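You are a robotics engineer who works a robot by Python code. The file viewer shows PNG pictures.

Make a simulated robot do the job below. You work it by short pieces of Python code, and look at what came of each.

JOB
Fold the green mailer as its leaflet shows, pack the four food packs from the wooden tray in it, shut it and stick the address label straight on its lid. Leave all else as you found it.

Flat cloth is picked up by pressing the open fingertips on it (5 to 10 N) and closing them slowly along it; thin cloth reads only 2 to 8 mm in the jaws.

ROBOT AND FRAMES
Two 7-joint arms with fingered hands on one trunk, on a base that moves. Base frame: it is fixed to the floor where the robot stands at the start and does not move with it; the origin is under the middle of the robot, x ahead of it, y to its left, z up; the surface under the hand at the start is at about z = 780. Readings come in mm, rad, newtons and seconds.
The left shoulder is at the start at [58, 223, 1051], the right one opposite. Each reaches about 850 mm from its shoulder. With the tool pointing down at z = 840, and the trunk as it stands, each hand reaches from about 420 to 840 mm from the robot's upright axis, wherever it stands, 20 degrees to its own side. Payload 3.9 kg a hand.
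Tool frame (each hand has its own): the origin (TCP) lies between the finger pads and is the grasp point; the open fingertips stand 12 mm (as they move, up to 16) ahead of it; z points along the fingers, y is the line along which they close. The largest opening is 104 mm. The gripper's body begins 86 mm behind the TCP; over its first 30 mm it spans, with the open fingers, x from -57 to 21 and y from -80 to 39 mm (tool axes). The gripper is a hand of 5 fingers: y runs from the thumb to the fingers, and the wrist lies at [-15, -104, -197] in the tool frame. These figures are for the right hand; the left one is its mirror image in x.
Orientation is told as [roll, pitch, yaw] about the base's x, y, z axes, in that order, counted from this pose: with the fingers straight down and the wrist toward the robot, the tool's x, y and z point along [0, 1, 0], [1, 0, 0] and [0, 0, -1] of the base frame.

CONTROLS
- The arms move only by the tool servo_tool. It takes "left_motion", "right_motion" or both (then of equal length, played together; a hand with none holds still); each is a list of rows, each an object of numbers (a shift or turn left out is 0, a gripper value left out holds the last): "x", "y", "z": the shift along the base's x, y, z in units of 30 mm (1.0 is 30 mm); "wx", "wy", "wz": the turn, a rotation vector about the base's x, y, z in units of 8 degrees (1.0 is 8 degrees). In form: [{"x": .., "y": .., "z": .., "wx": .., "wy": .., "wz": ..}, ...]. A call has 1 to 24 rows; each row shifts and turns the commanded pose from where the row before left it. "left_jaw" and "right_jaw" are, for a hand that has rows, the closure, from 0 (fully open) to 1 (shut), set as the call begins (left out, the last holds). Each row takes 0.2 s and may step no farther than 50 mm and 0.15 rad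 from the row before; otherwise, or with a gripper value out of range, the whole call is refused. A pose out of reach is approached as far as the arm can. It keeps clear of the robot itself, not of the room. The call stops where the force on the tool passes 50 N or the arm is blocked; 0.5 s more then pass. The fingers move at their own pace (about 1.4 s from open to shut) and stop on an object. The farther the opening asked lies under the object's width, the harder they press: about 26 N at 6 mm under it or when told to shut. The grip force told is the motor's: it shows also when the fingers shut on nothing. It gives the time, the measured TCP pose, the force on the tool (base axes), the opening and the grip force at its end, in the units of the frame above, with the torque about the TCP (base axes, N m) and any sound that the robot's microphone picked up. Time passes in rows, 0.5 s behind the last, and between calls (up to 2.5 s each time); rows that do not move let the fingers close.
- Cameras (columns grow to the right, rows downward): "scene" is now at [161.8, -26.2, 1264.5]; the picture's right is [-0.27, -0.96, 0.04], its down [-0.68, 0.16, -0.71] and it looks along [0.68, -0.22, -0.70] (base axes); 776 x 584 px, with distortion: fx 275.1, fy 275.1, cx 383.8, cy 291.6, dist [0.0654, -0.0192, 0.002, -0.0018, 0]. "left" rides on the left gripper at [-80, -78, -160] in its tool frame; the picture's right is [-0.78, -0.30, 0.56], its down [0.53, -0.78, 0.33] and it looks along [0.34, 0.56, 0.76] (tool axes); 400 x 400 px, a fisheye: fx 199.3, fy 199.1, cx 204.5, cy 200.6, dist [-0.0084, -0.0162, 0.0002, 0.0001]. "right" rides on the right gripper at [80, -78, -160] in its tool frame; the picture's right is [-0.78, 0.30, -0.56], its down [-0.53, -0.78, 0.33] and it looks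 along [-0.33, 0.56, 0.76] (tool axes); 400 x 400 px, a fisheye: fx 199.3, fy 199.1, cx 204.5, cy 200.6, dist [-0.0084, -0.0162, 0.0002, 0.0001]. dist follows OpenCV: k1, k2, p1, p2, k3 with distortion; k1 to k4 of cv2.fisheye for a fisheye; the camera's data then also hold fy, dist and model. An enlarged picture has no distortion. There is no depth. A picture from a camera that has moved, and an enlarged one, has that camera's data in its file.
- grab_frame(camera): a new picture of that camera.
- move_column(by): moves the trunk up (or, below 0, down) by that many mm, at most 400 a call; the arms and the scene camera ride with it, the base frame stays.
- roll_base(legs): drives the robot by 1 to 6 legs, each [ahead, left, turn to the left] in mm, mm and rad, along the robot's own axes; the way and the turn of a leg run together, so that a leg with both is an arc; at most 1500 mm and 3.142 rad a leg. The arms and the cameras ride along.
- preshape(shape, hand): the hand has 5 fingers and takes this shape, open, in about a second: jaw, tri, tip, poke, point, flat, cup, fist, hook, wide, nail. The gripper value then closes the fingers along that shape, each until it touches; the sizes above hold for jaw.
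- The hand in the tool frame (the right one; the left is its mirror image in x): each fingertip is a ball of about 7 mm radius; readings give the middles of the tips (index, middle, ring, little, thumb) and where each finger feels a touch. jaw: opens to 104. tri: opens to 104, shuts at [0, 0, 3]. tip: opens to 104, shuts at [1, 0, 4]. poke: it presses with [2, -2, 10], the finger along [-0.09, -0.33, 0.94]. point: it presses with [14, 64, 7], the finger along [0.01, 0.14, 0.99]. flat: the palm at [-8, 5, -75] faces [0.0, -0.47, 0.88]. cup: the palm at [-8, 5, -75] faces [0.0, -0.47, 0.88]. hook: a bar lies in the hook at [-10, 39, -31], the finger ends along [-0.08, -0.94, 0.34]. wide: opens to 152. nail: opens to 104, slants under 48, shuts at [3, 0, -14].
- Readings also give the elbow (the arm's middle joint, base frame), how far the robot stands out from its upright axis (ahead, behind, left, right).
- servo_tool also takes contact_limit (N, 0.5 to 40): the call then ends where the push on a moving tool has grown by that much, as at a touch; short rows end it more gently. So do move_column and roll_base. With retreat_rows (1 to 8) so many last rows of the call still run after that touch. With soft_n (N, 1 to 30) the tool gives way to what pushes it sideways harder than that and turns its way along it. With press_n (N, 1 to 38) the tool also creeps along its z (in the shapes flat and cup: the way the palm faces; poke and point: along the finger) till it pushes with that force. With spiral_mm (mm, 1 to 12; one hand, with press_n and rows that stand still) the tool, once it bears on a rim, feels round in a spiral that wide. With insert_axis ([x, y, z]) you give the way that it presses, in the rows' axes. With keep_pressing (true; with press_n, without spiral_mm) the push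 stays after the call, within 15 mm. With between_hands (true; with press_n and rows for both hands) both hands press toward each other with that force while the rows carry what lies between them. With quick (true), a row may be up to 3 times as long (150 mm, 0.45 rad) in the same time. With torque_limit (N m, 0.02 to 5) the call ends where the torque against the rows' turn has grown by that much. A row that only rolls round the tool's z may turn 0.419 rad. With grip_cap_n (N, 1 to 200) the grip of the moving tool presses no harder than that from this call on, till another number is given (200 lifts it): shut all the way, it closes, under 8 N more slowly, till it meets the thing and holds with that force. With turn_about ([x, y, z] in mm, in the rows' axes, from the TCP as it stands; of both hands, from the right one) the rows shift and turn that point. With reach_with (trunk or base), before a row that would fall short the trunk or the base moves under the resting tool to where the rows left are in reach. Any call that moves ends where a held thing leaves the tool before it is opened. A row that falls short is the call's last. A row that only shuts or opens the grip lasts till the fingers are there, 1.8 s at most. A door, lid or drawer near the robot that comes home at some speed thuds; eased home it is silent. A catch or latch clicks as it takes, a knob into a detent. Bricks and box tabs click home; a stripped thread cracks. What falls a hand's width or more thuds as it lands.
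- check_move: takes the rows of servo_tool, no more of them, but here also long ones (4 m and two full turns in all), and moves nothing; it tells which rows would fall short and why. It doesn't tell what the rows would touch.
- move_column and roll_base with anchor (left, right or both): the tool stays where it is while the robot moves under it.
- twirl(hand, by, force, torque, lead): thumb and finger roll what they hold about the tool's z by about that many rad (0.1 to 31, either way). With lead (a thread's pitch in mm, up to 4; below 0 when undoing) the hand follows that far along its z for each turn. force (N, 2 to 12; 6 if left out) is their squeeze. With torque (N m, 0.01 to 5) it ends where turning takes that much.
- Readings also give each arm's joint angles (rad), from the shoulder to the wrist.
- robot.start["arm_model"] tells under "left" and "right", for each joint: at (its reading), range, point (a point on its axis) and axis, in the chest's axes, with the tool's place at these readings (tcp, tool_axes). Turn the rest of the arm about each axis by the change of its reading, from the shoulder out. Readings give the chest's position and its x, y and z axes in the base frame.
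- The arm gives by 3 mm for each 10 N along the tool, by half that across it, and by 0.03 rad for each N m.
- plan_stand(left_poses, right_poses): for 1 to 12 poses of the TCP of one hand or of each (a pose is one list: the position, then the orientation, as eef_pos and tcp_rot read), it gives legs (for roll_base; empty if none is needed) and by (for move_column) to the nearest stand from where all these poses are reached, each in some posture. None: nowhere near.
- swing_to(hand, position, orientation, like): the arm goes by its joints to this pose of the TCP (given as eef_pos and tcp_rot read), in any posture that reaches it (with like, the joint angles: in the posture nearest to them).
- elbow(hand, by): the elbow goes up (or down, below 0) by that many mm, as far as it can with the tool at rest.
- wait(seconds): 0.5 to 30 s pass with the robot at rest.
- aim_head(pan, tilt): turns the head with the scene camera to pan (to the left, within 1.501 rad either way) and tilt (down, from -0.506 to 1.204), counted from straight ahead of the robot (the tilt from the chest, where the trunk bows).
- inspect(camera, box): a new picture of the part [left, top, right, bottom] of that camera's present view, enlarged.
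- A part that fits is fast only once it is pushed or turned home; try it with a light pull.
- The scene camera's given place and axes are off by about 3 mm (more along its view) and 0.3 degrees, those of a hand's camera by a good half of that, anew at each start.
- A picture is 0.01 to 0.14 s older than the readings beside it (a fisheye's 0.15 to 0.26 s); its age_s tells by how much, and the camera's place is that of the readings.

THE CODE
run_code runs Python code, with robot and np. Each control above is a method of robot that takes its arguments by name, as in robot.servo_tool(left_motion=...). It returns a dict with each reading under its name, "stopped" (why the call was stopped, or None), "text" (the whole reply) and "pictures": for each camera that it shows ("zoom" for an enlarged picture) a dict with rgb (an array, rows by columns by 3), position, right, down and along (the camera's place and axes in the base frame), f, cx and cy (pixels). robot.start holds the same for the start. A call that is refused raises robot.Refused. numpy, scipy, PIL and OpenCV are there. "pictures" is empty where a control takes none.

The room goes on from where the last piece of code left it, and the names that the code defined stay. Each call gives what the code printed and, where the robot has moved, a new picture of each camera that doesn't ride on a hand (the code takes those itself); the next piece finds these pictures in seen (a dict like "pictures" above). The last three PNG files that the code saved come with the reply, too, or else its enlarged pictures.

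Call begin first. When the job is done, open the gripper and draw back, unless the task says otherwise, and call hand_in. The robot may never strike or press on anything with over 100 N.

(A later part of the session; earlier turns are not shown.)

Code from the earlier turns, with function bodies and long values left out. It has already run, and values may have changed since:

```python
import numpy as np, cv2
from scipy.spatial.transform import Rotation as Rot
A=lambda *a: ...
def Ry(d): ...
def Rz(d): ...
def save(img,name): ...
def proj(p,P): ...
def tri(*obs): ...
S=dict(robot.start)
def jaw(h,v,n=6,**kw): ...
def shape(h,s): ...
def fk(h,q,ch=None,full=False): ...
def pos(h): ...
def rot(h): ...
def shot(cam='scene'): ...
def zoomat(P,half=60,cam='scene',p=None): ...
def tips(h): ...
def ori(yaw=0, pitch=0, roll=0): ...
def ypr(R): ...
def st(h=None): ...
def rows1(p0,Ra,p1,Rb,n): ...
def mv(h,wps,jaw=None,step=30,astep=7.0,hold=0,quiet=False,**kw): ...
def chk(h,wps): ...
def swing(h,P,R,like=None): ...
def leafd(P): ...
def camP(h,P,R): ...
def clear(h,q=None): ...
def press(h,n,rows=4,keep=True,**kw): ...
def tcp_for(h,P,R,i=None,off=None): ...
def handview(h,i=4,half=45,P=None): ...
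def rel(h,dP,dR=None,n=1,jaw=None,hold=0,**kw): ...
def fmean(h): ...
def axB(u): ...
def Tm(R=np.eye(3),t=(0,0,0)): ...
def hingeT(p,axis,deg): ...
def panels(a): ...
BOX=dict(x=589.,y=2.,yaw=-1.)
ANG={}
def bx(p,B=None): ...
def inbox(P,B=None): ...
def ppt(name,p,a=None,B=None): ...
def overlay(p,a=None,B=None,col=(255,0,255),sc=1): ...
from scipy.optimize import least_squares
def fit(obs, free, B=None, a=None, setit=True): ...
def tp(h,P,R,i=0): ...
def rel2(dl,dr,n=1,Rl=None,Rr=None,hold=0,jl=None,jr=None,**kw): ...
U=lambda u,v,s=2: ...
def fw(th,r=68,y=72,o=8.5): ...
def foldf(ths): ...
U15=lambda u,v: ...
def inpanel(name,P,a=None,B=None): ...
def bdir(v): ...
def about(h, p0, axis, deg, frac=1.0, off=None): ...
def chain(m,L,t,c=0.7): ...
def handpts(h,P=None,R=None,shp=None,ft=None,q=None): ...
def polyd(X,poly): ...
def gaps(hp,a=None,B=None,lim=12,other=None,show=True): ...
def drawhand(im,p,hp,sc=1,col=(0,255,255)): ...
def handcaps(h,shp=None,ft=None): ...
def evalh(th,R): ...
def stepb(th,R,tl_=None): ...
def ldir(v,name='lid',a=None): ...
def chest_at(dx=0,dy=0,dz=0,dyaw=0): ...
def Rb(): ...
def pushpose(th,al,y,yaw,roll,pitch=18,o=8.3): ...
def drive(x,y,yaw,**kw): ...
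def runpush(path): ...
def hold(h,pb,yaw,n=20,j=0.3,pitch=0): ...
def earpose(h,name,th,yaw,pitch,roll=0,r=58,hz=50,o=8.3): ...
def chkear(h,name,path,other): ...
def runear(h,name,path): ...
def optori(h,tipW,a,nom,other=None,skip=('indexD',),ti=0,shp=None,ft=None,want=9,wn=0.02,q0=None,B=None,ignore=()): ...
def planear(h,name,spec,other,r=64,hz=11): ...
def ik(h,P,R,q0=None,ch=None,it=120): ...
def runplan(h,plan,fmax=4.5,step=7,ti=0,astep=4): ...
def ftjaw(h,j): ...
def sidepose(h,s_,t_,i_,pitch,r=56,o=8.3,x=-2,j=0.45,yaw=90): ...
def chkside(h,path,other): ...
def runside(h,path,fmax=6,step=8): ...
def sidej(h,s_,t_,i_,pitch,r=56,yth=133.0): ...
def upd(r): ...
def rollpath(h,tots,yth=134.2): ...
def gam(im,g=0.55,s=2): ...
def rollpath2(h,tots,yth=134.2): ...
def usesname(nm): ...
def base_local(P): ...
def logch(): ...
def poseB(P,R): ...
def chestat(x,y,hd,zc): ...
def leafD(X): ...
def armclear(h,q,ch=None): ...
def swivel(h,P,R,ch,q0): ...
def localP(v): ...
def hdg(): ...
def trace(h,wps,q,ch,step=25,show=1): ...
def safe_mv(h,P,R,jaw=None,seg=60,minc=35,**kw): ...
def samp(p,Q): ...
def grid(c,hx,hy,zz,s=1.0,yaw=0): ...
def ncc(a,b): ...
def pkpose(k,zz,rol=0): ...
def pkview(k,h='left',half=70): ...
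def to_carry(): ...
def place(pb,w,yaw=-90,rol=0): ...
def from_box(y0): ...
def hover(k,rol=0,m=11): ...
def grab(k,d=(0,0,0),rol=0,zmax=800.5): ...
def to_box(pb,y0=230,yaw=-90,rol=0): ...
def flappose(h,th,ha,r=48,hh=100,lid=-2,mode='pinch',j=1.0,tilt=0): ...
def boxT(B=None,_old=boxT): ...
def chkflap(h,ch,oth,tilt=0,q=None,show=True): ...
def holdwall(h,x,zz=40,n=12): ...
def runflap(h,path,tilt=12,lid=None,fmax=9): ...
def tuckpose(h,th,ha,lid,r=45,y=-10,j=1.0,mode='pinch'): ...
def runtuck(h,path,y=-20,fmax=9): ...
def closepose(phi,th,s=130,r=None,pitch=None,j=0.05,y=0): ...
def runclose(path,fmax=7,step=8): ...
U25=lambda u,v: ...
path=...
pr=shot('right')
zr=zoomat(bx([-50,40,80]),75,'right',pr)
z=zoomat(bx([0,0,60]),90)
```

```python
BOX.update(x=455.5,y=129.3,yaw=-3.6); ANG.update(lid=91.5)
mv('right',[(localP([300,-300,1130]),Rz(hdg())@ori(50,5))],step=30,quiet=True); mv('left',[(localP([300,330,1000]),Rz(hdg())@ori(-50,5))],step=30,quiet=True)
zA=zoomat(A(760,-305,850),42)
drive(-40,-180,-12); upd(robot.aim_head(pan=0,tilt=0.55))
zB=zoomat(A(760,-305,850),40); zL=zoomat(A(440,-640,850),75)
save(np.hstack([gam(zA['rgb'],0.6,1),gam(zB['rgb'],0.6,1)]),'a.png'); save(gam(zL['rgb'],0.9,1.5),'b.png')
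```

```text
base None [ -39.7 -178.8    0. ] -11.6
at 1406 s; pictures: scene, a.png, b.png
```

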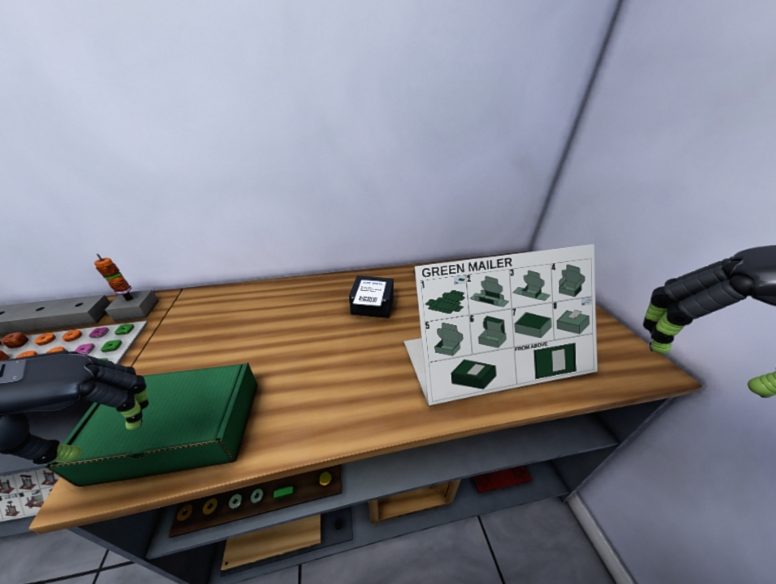

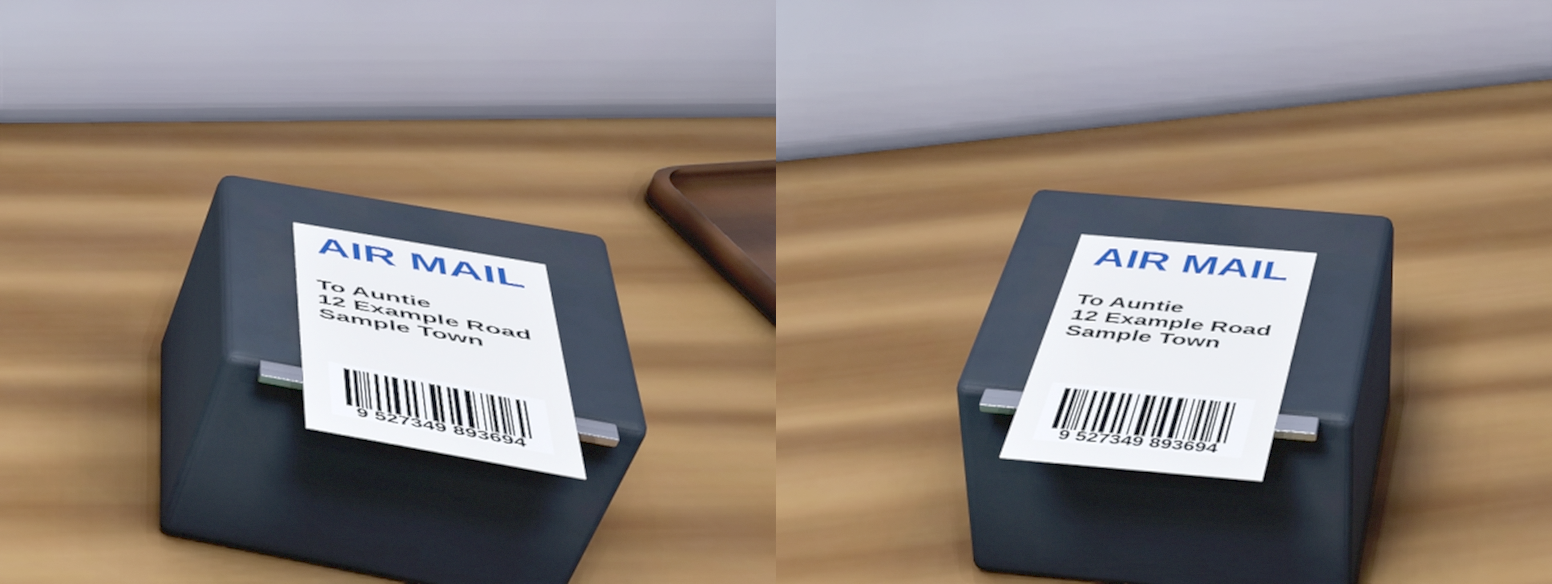

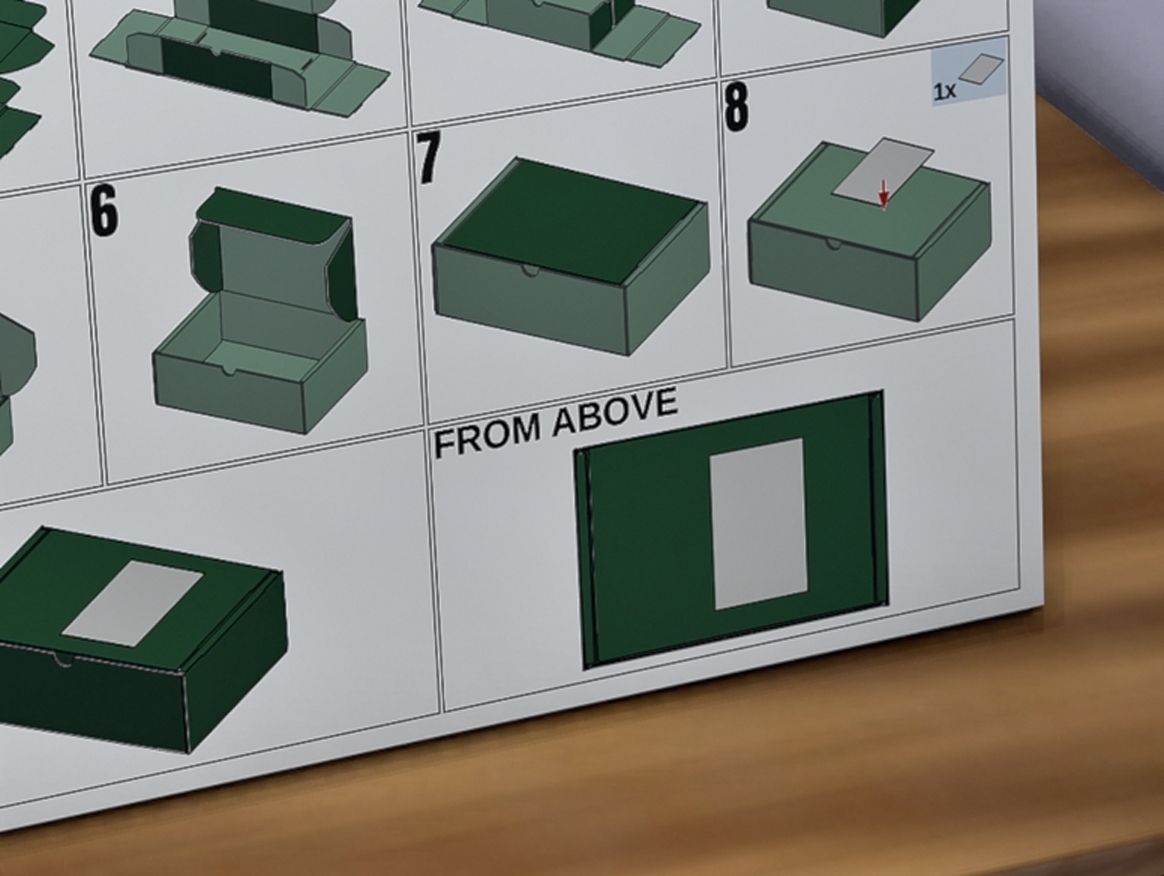

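```python
pts_={'TL':((293,222),(305,234)),'TR':((545,264),(541,253)),'BR':((586,480),(488,481)),'BL':((305,428),(224,458)),'barL':((259,375),(204,402)),'barR':((617,437),(541,431)),'dFL':((222,356),(183,385)),'dFR':((646,430),(578,421)),'dBL':((224,177),(258,191)),'dBR':((604,238),(616,218))}
LB={}
for k,(u1,u2) in pts_.items():
    t=tri((zA,u1),(zB,u2)); LB[k]=t[0] if isinstance(t,tuple) else t; print(k,np.round(t[0] if isinstance(t,tuple) else t,1),t[1:] if isinstance(t,tuple) else '')
print('W',np.linalg.norm(LB['TL']-LB['TR']),np.linalg.norm(LB['BL']-LB['BR']),'L',np.linalg.norm(LB['TL']-LB['BL']),np.linalg.norm(LB['TR']-LB['BR']))
d=(LB['TL']+LB['TR']-LB['BL']-LB['BR']); print('yaw',np.degrees(np.arctan2(d[1],d[0])))
Hm=cv2.getPerspectiveTransform(np.float32([[574,451],[883,391],[888,605],[585,669]]),np.float32([[81.5,125.3],[81.5,-125.3],[-81.5,-125.3],[-81.5,125.3]]))
print(cv2.perspectiveTransform(np.float32([[[710,456],[803,438],[807,591],[716,610]]]),Hm).round(1))
```

```text
TL [ 790.9 -281.5  858.7] (array([0.7, 0.7]),)
TR [ 765.8 -353.6  858.4] (array([0.8, 0.8]),)
BR [ 658.4 -315.3  857.6] (array([0.7, 0.7]),)
BL [ 683.8 -243.1  857.8] (array([0.8, 0.8]),)
barL [ 711.8 -240.3  856.8] (array([0.4, 0.4]),)
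barR [ 679.2 -335.2  856.5] (array([0.9, 0.9]),)
dFL [ 726.  -235.3  853.3] (array([0.5, 0.5]),)
dFR [ 684.6 -347.4  854.4] (array([1.1, 1.1]),)
dBL [ 820.3 -270.   857.5] (array([0.5, 0.5]),)
dBR [ 783.3 -382.3  856.2] (array([0.7, 0.7]),)
W 76.34467892394338 76.53783378173176 L 113.77952364111921 114.02758438202572
yaw -19.67581859805281
[[[ 58.4  17.5]
  [ 58.2 -58.5]
  [-57.7 -57.9]
  [-57.7  17.4]]]
at 1406 s; pictures: none, as the robot has not moved
```

```python
LYAW=-19.7; LE=(LB['BL']+LB['BR'])/2; LE[2]=858.0; LD=Rz(LYAW)@A(1,0,0)
drive(-60,-40,-12); upd(robot.move_column(by=-55)); upd(robot.aim_head(pan=-0.15,tilt=0.45))
shape('right','tri'); jaw('right',1,n=8,grip_cap_n=10); ft1=np.array(S['right_fingertips']); print(ft1,S['right_width'])
jaw('right',0.7,n=5); ft7=np.array(S['right_fingertips']); print(ft7,S['right_width'])
for n_,a_,b_,r_ in handcaps('right','tri',ft1):
    if 'thumb' in n_: print(n_,a_.round(),b_.round(),r_)
Rl=ori(LYAW,62); Pl=LE+12*LD-Rl@A(0,0,3)
q=None
for P in(Pl-110*LD+A(0,0,60),Pl-40*LD,Pl):
    q,e1,e2,pts=ik('right',P,Rl,np.array([0.6,0.6,-0.6,1.6,1.0,-0.5,0.5]) if q is None else q); print(q.round(2),round(e1),pts[3].round(),pts[5].round())
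```

```text
base None [-56.7 -41.5   0. ] -11.7
[[  9.3   1.7   4.2]
 [ -9.9   2.5   3.5]
 [-25.3  -5.1 -65.2]
 [-37.3  -6.8 -69.6]
 [ -0.4  -3.7   1.6]] 0.0
[[  9.5  22.2   4.7]
 [ -8.6  22.7   4.2]
 [-24.8  -6.6 -56. ]
 [-36.2  -7.9 -62.2]
 [ -0.4 -23.8   3.8]] 31.1
thumbC [   0.  -35. -100.] [  0. -34. -72.] 15
thumbC [  -0.  -38. -100.] [ -0. -38. -53.] 10.5
thumbP [ -0. -38. -53.] [ -0. -17. -21.] 9
thumbD [ -0. -17. -21.] [-0. -4.  2.] 7.3
[ 0.6  -0.1  -0.44  1.69 -1.   -0.72  0.88] 0 [ 105. -261.  776.] [ 361. -184.  920.]
[ 0.71 -0.12 -0.37  1.29 -1.3  -0.54  1.29] 0 [ 136. -263.  796.] [ 427. -208.  860.]
[ 0.84 -0.11 -0.37  1.08 -1.4  -0.52  1.46] 0 [ 168. -272.  822.] [ 465. -221.  860.]
at 1419 s; pictures: scene
```

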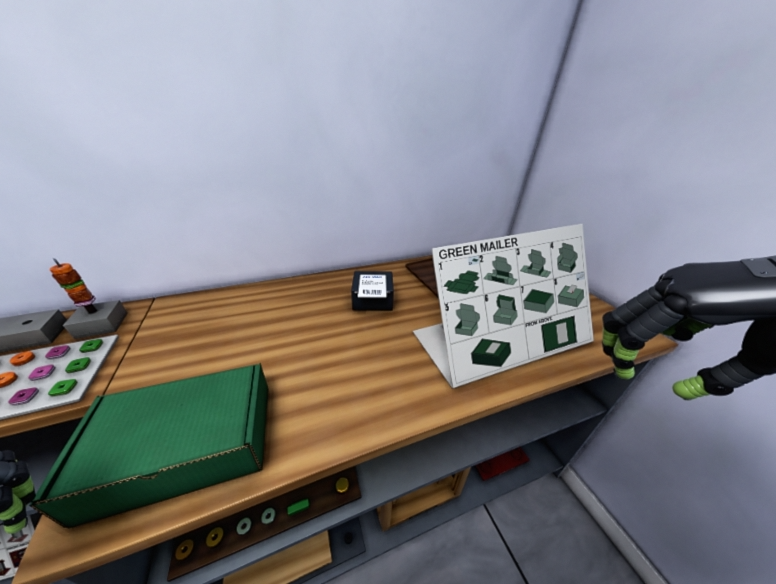

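```python
def armz(h):
    P,R,pts,_=fk(h,S[h+'_joint angles'],None,True); X=pts[3]+(pts[5]-pts[3])*np.linspace(0,1,15)[:,None]
    on=X[X[:,0]>290]; return 'fore min z over table',(on[:,2].min().round() if len(on) else None),'wrist',pts[5].round(),'leaf',round(armclear(h,S[h+'_joint angles'])[0])
mv('right',[(A(400,-230,1000),ori(10,35,0))],step=30,jaw=0.72); print(armz('right'))
mv('right',[(Pl-130*LD+A(0,0,50),Rl)],step=25); print(armz('right'))
mv('right',[(Pl-60*LD+A(0,0,15),Rl)],step=15,contact_limit=4); print(armz('right'))
mv('right',[(Pl-35*LD,Rl)],step=8,contact_limit=4,hold=2); print(armz('right'))
pr=shot('right'); zr=zoomat(LE+15*LD,55,'right',pr); im=gam(zr['rgb'],0.7,2.5).copy()
Q=[LB[k] for k in('TL','TR','BR','BL')]
cv2.polylines(im,[np.round((proj(zr,Q)+0.5)*2.5-0.5).astype(np.int32)],True,(255,0,255),1,cv2.LINE_AA)
for t in tips('right'): cv2.circle(im,tuple(int(v) for v in (proj(zr,[t])[0]+0.5)*2.5),4,(255,255,0),-1)
save(im,'a.png'); zs=zoomat(LE,50); save(gam(zs['rgb'],0.7,1.3),'b.png')
```

```text
right pos [ 401.5 -230.3  999.4] ypr [10.  35.1  0.1] F [-0.9  0.8 -0.1] w 29.7 ff 0.0 tri q [ 1.61  0.93 -1.28  2.4   0.53 -1.19  1.23] elb [ 101. -561. 1046.]
('fore min z over table', None, 'wrist', array([ 208., -279., 1102.]), 'leaf', 208)
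right pos [ 558.8 -237.6  909.1] ypr [-19.6  62.    0. ] F [0.4 0.3 0.8] w 29.7 ff 0.0 tri q [ 1.28  0.42 -1.5   1.75 -0.58 -1.47  1.63] elb [ 195. -442.  931.]
('fore min z over table', np.float64(911.0), 'wrist', array([ 341., -173.,  911.]), 'leaf', 136)
right pos [ 621.7 -262.5  874.4] ypr [-19.6  61.9   0.1] F [ 0.4  0.3 -0.3] w 29.7 ff 0.1 tri q [ 1.28  0.36 -1.51  1.44 -0.61 -1.27  1.78] elb [ 203. -425.  928.]
('fore min z over table', np.float64(877.0), 'wrist', array([ 404., -198.,  877.]), 'leaf', 94)
right pos [ 646.  -270.3  859.3] ypr [-19.6  61.9   0.1] F [-0.4 -1.2  0.2] w 29.7 ff 0.1 tri q [ 1.28  0.31 -1.51  1.29 -0.64 -1.18  1.84] elb [ 212. -412.  925.]
('fore min z over table', np.float64(861.0), 'wrist', array([ 429., -207.,  861.]), 'leaf', 78)
at 1430 s; pictures: scene, a.png, b.png
```

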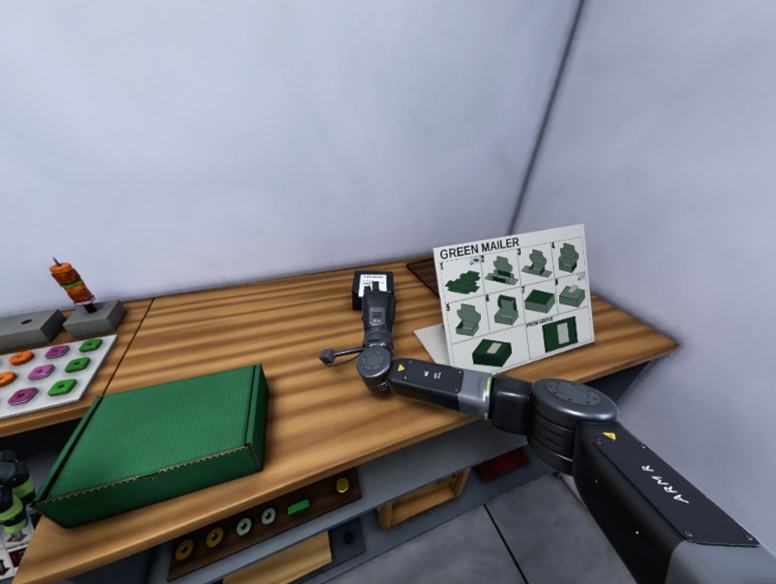

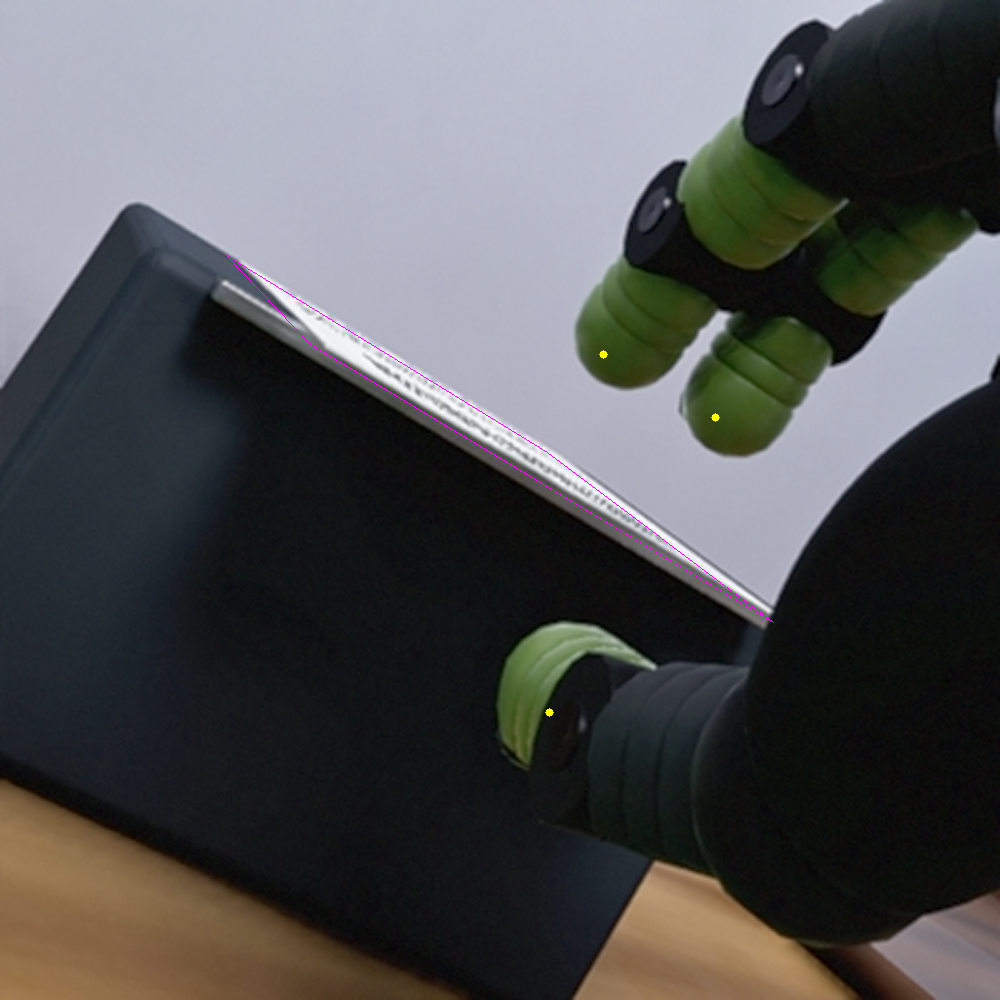

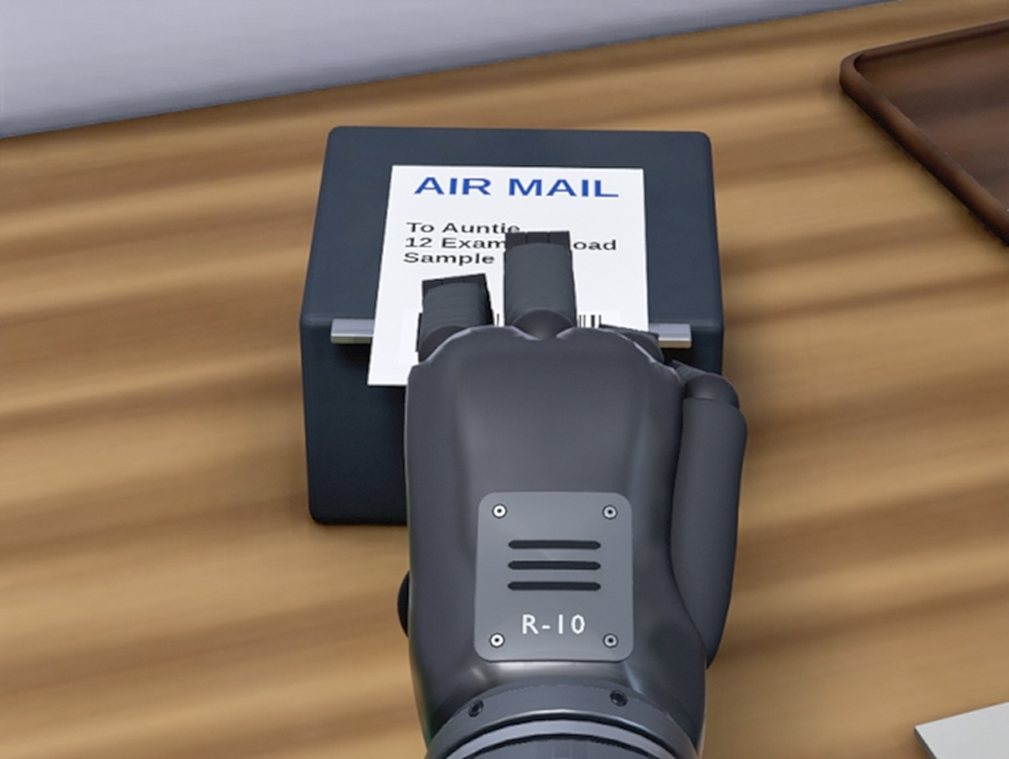

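```python
Rl=ori(LYAW,64); Pl=LE+14.5*LD-Rl@A(0,0,3)
mv('right',[(Pl,Rl)],step=4,contact_limit=2,hold=2); print(armz('right'),S['right_touch'])
jaw('right',0.88,n=4,grip_cap_n=7); print(S['right_touch'],S['right_width'])
jaw('right',1,n=8,grip_cap_n=7); st('right'); print(S['right_touch'],S['right_fingertips'],fmean('right').round(1))
pr=shot('right'); zr=zoomat(LE+30*LD,55,'right',pr); save(gam(zr['rgb'],0.7,2.5),'a.png'); zs=zoomat(LE+30*LD,45); save(gam(zs['rgb'],0.7,1.3),'b.png')
```

```text
right pos [ 682.4 -281.   859.1] ypr [-20.1  63.7  -0.3] F [ 0.1 -0.2  0.5] w 29.7 ff 0.0 tri q [ 1.31  0.24 -1.52  1.08 -0.68 -1.09  1.94] elb [ 224. -388.  932.]
('fore min z over table', np.float64(856.0), 'wrist', array([ 465., -217.,  856.]), 'leaf', 63) None
None 12.4
right pos [ 682.2 -281.4  859.2] ypr [-20.1  63.8  -0.3] F [ 1.  -0.5  0.8] w 1.3 ff 7.3 tri q [ 1.31  0.24 -1.52  1.08 -0.69 -1.09  1.94] elb [ 224. -388.  932.]
[[9.1, 2.2, 6.0], [-6.9, 3.8, 8.8], None, None, [-0.1, -2.1, -3.9]] [[8.0, 5.7, 3.8], [-8.4, 6.7, 4.1], [-24.7, -5.7, -65.0], [-36.2, -6.1, -71.1], [0.0, -6.3, 2.5]] [ 0.1 -0.1  0.6]
at 1436 s; pictures: scene, a.png, b.png
```

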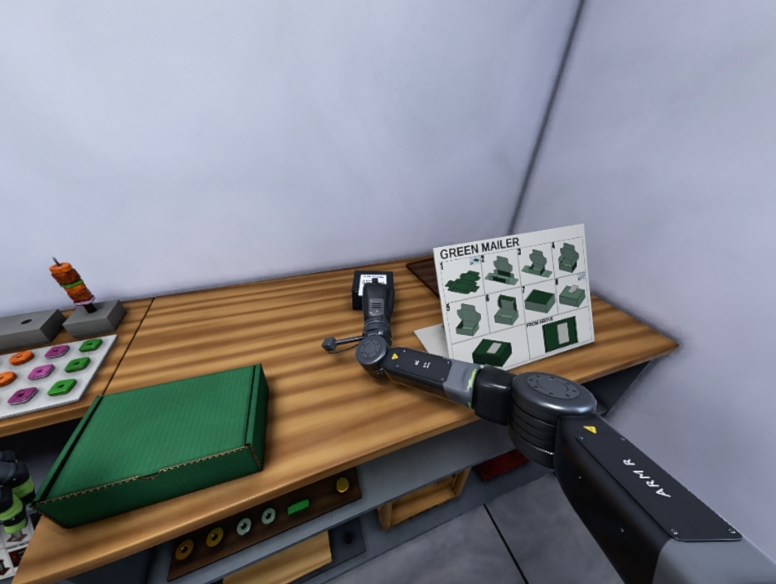

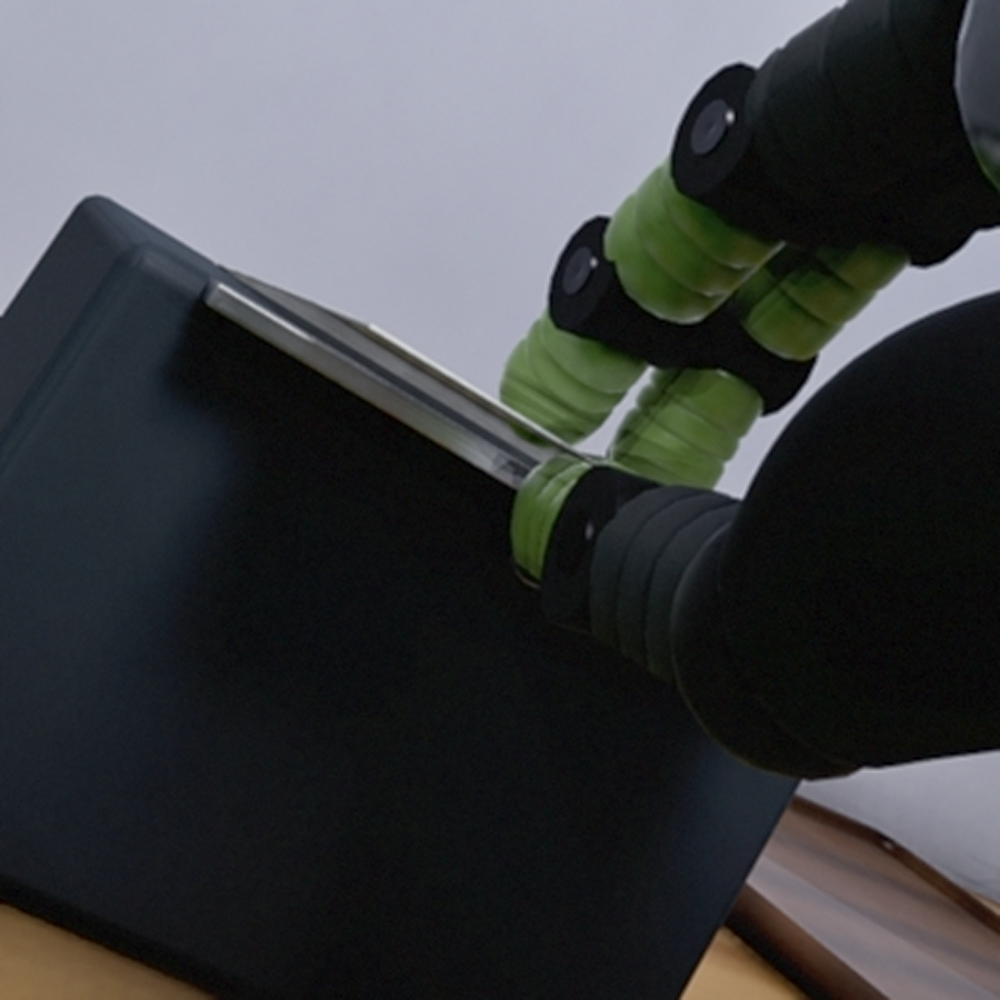

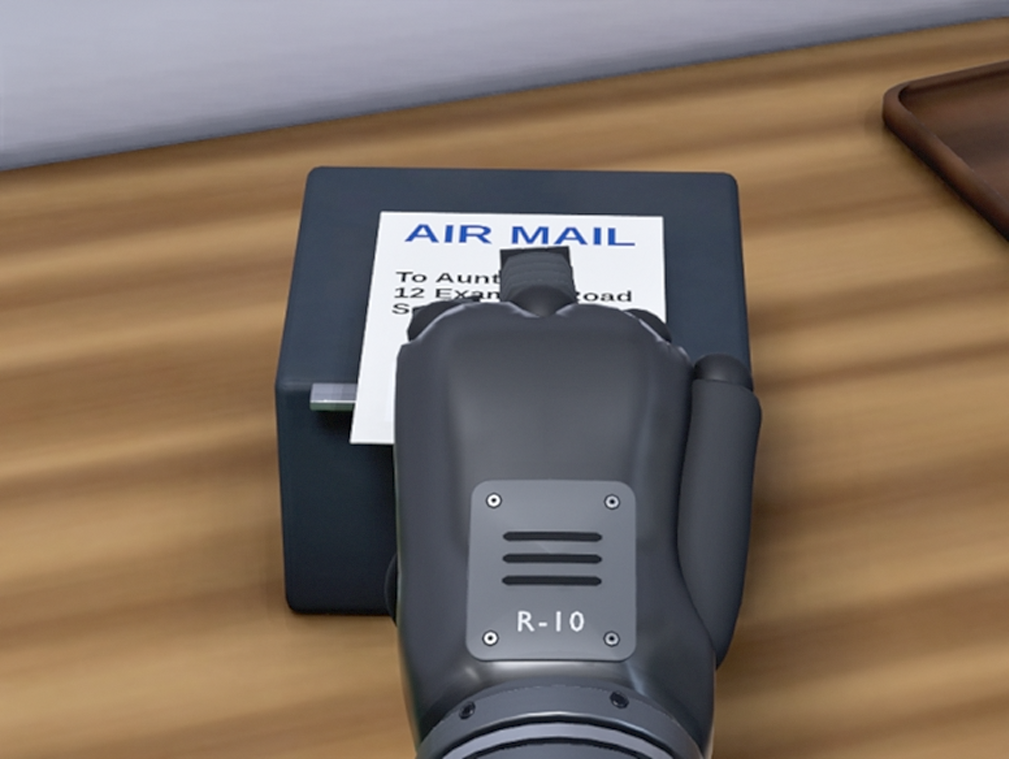

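```python
for k in range(4):
    r=rel('right',A(0,0,4)-2*LD,n=2,hold=2); print(pos('right').round(1),fmean('right').round(1),S['right_width'],S['right_touch'])
    if r['stopped'] or np.linalg.norm(fmean('right'))>5: break
pr=shot('right'); zr=zoomat(LE+40*LD+A(0,0,8),55,'right',pr); save(gam(zr['rgb'],0.7,2.5),'a.png'); zs=zoomat(LE+30*LD,45); save(gam(zs['rgb'],0.7,1.3),'b.png')
```

```text
[ 681.4 -281.4  864.6] [0.1 0.2 0.5] 1.3 [[7.6, 0.5, 6.3], [-7.9, 0.2, 6.1], None, None, [0.6, -2.9, -1.9]]
[ 678.2 -282.4  867.8] [ 0.4 -0.4 -0. ] 1.2 [[7.5, 0.2, 5.3], [-8.4, 0.6, 5.5], None, None, [0.5, -1.3, 0.6]]
[ 676.8 -280.3  872.8] [ 0.2 -0.   0.3] 1.2 [[7.9, 1.6, 4.8], [-9.0, 1.2, 5.1], None, None, [-0.2, -1.9, 1.6]]
[ 674.6 -280.   875.7] [-0.5  0.1  0. ] 1.2 [[7.5, 1.4, 4.9], [-8.9, 1.4, 4.6], None, None, [-0.1, -0.8, 1.3]]
at 1440 s; pictures: scene, a.png, b.png
```

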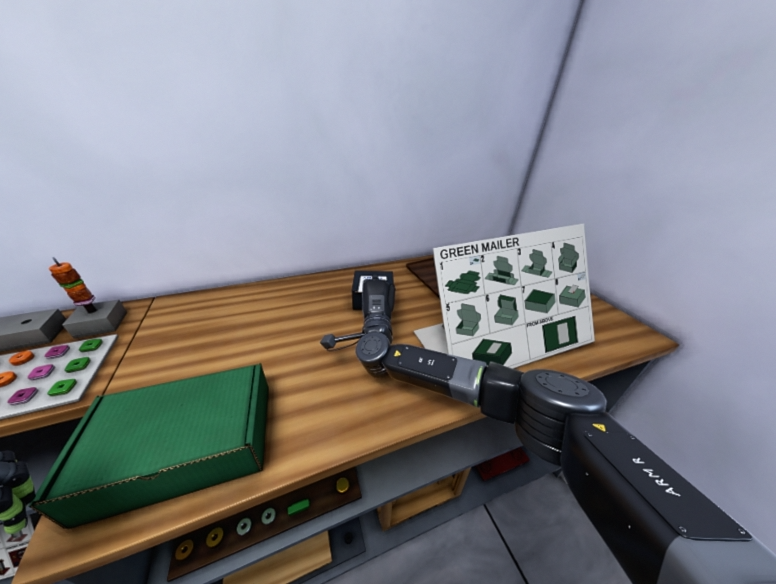

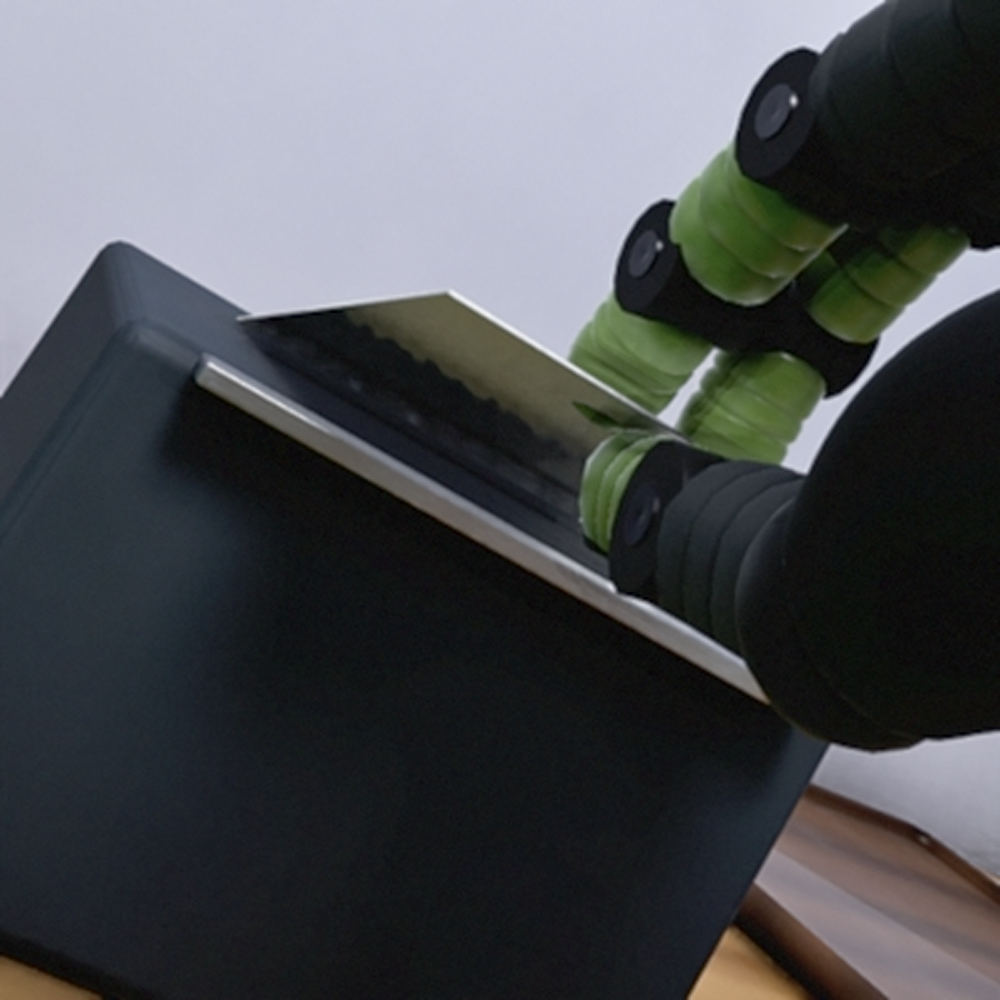

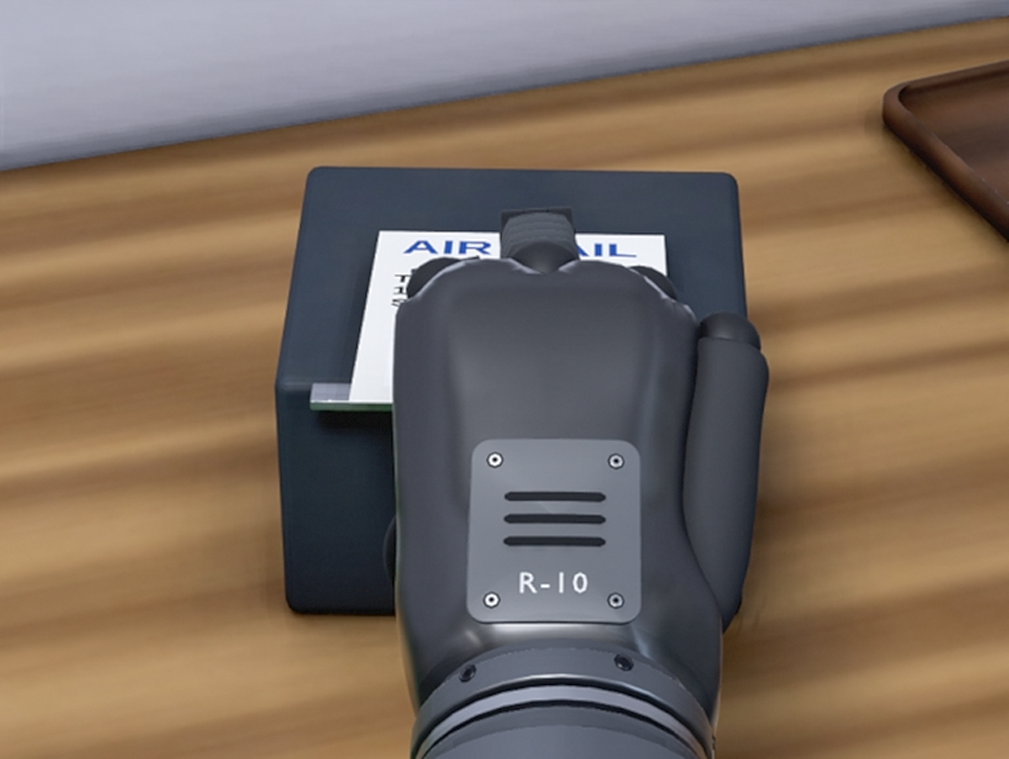

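```python
mv('right',[(pos('right')+A(0,0,25),ori(LYAW,68))],step=5,astep=2,quiet=True); print(S['right_touch'])
mv('right',[(pos('right')+A(0,0,45)-20*LD,ori(LYAW,75))],step=8,astep=2); print(S['right_touch'],S['right_width'])
mv('right',[(A(560,-170,965),ori(-11,80))],step=15,astep=3,hold=2); print(S['right_touch'],armz('right'))
pr=shot('right'); zr=zoomat(pos('right')+rot('right')@A(0,0,45),55,'right',pr); save(gam(zr['rgb'],0.7,2.5),'a.png'); zs=zoomat(pos('right')+A(40,0,0),50); save(gam(zs['rgb'],0.7,1.3),'b.png')
```

```text
[[7.4, 0.5, 4.7], [-7.6, 0.1, 3.4], None, None, [-0.3, 0.1, 1.3]]
right pos [ 654.4 -274.1  946.3] ypr [-19.7  75.5   0.1] F [ 1.1 -0.4  0.8] w 0.0 ff 7.1 tri q [ 1.37  0.31 -1.53  1.29 -0.79 -1.24  1.91] elb [ 222. -414.  948.]
[[7.6, 0.6, 3.2], [-7.5, 0.2, 3.0], None, None, [0.2, -0.1, 3.2]] 0.0
right pos [ 560.6 -168.4  965.4] ypr [-11.2  79.8   0.3] F [-0.6 -0.3 -0.6] w 0.0 ff 7.3 tri q [ 1.31  0.32 -1.58  1.67 -0.89 -1.43  1.76] elb [ 212. -413.  937.]
[[7.8, 2.0, 3.6], [-7.7, -0.4, 2.9], None, None, [0.4, -0.3, 2.7]] ('fore min z over table', np.float64(897.0), 'wrist', array([ 349., -141.,  897.]), 'leaf', 139)
at 1446 s; pictures: scene, a.png, b.png
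```

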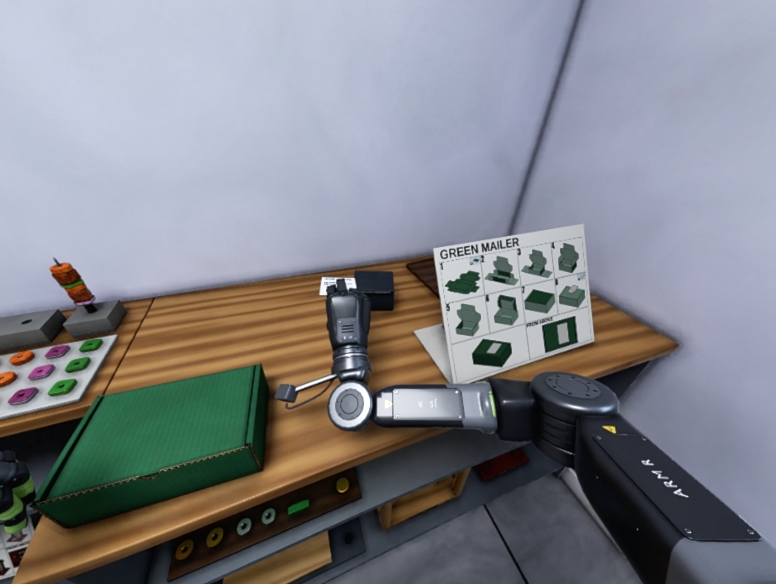

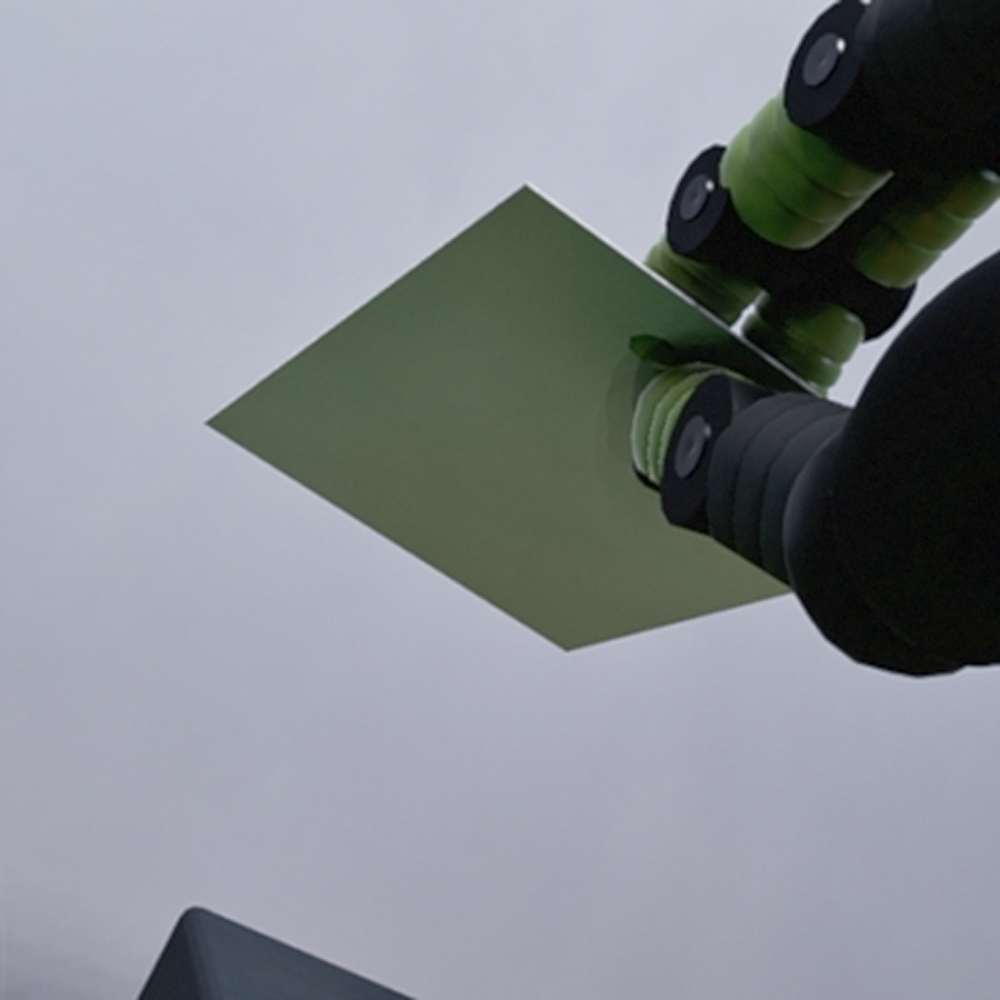

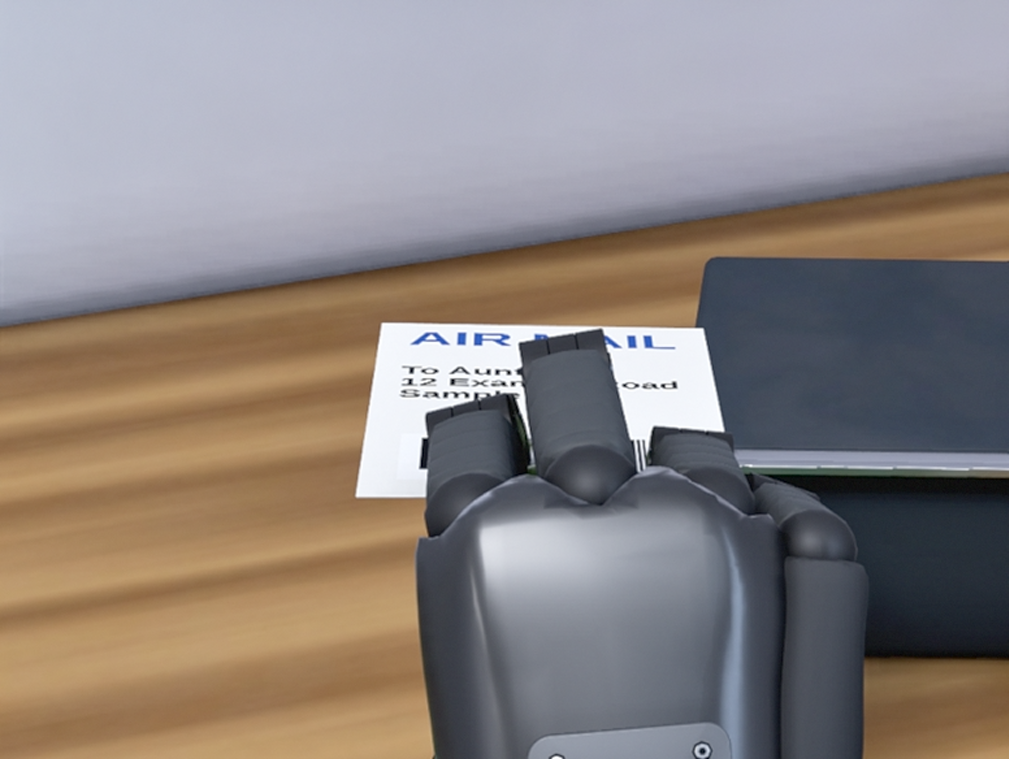

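```python
Us=lambda u,v,s:(np.array([u,v])+0.5)/s-0.5
LC={'TL':A(57,38.1,0),'TR':A(57,-38.1,0),'BR':A(-57,-38.1,0),'BL':A(-57,38.1,0)}
def fitlabel(obs,c0,R0_):
    def f(x):
        R=Rot.from_rotvec(x[3:]).as_matrix()@R0_; return np.concatenate([(proj(p,[c0+x[:3]+R@LC[k]])[0]-uv)*w for p,k,uv,w in obs])
    s=least_squares(f,np.zeros(6),x_scale=[1,1,1,.01,.01,.01]); R=Rot.from_rotvec(s.x[3:]).as_matrix()@R0_; print('res',s.fun.round(1)); return c0+s.x[:3],R
Rt=rot('right'); Rg=np.column_stack([Rt[:,2],Rt[:,0],Rt[:,1]]); cg=pos('right')+Rt@A(0,0,45)
oh=[(zr,'BL',Us(526,185,2.5),1),(zr,'TL',Us(207,424,2.5),1),(zr,'TR',Us(567,651,2.5),1)]
os_=[(zs,'TL',Us(381,323,1.3),1),(zs,'TR',Us(704,328,1.3),1),(zs,'BL',Us(356,497,1.3),1)]
for o in(oh,os_,oh+os_):
    c,R=fitlabel(o,cg,Rg); print('in tool',(Rt.T@(c-pos('right'))).round(1),np.degrees(Rot.from_matrix(Rg.T@R).as_euler('ZYX')).round(1))
```

```text
res [-0.  0.  0. -0. -0. -0.]
in tool [-4.2 -0.7 49.8] [-0.5  3.6  4.9]
res [-0.  0.  0.  0. -0. -0.]
in tool [-0.4 -0.3 42.7] [0.1 3.5 4.4]
res [-2.5 -4.2 -5.4 -3.7 -2.6 -2.4  4.3  0.1  3.   1.   4.   2. ]
in tool [-1.2 -2.  45.5] [-0.1  3.1  4.6]
at 1446 s; pictures: none, as the robot has not moved
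```

```python
Rrel=Rt.T@Rg@Rot.from_euler('ZYX',[-0.1,3.5,4.6],degrees=True).as_matrix(); crel=A(-1,-1,44.5)
mv('right',[(A(470,-165,990),ori(-11,78))],step=15,astep=3,quiet=True)
mv('left',[(localP([330,380,1020]),Rz(hdg())@ori(-50,5))],step=30,quiet=True); shape('left','poke')
drive(-115,160,-4); upd(robot.aim_head(pan=0,tilt=0.5)); print(S['right_touch']); st('right'); print(armz('right'))
ftr=np.array(S['right_fingertips'])
def laypose(tilt,dz=0,xf=58,yc=-20,dyaw=0):
    Rlab=Rb()@Rz(dyaw)@Ry(tilt); far=bx([xf,yc,79.6+dz]); c=far-Rlab@A(57,0,0); Rh_=Rlab@Rrel.T
    return c-Rh_@crel,Rh_
for tilt in(14,17,20,23):
    P,R=laypose(tilt); q,e1,e2,pts=ik('right',P,R); print(tilt,np.round(ypr(R)),inbox(P).round(),pts[5].round(),q.round(2),round(e1),gaps(handpts('right',P,R,'tri',ftr),ANG,lim=20))
z=zoomat(bx([0,0,60]),85); save(overlay(dict(z,rgb=gam(z['rgb'],0.8,1)),sc=2),'a.png')
```

```text
base None [-119.6  164.5    0. ] -4.0
[[9.7, 0.3, 2.7], [-7.9, -1.2, 2.8], None, None, [0.9, -0.5, 2.5]]
right pos [423.7 108.4 989.6] ypr [-2.9 78.2 -0.1] F [ 0.5 -1.   0. ] w 0.0 ff 7.3 tri q [ 1.3   0.42 -1.59  2.06 -0.88 -1.61  1.54] elb [ 191. -201.  934.]
('fore min z over table', None, 'wrist', array([207., 106., 929.]), 'leaf', 251)
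14 [-2. 79. -4.] [-41. -19. 102.] [200. 101. 819.] [ 1.14  0.41 -1.74  1.87 -1.11 -1.6   1.69] 0 thumbP-f:-7.5, thumbP-lid:-1.4, thumbP-tuck:-1.4, thumbD-lid:4.4, thumbC-f:6.9, thumbD-tuck:8.5, thumbD-f:11.3, thumbC-lid:13.8, thumbC-tuck:13.8
17 [-2. 76. -4.] [-40. -19. 108.] [198. 101. 835.] [ 1.16  0.41 -1.72  1.91 -1.03 -1.59  1.65] 0 thumbP-f:-0.3, thumbP-lid:5.4, thumbP-tuck:5.4, thumbC-f:7.4, thumbD-lid:10.8, thumbD-tuck:14.1, thumbC-lid:15.2, thumbC-tuck:15.2, thumbD-f:15.4
20 [-2. 73. -4.] [-38. -19. 113.] [197. 101. 852.] [ 1.18  0.42 -1.7   1.96 -0.96 -1.58  1.62] 0 thumbP-f:6.5, thumbC-f:10.5, thumbP-lid:12.1, thumbP-tuck:12.1, thumbD-lid:17.1, thumbC-lid:18.5, thumbC-tuck:18.5
23 [-2. 70. -4.] [-36. -19. 118.] [197. 101. 868.] [ 1.19  0.43 -1.67  1.99 -0.88 -1.57  1.58] 0 thumbP-f:13.7, thumbC-f:15.5, thumbP-lid:18.9, thumbP-tuck:18.9
at 1454 s; pictures: scene, a.png
```

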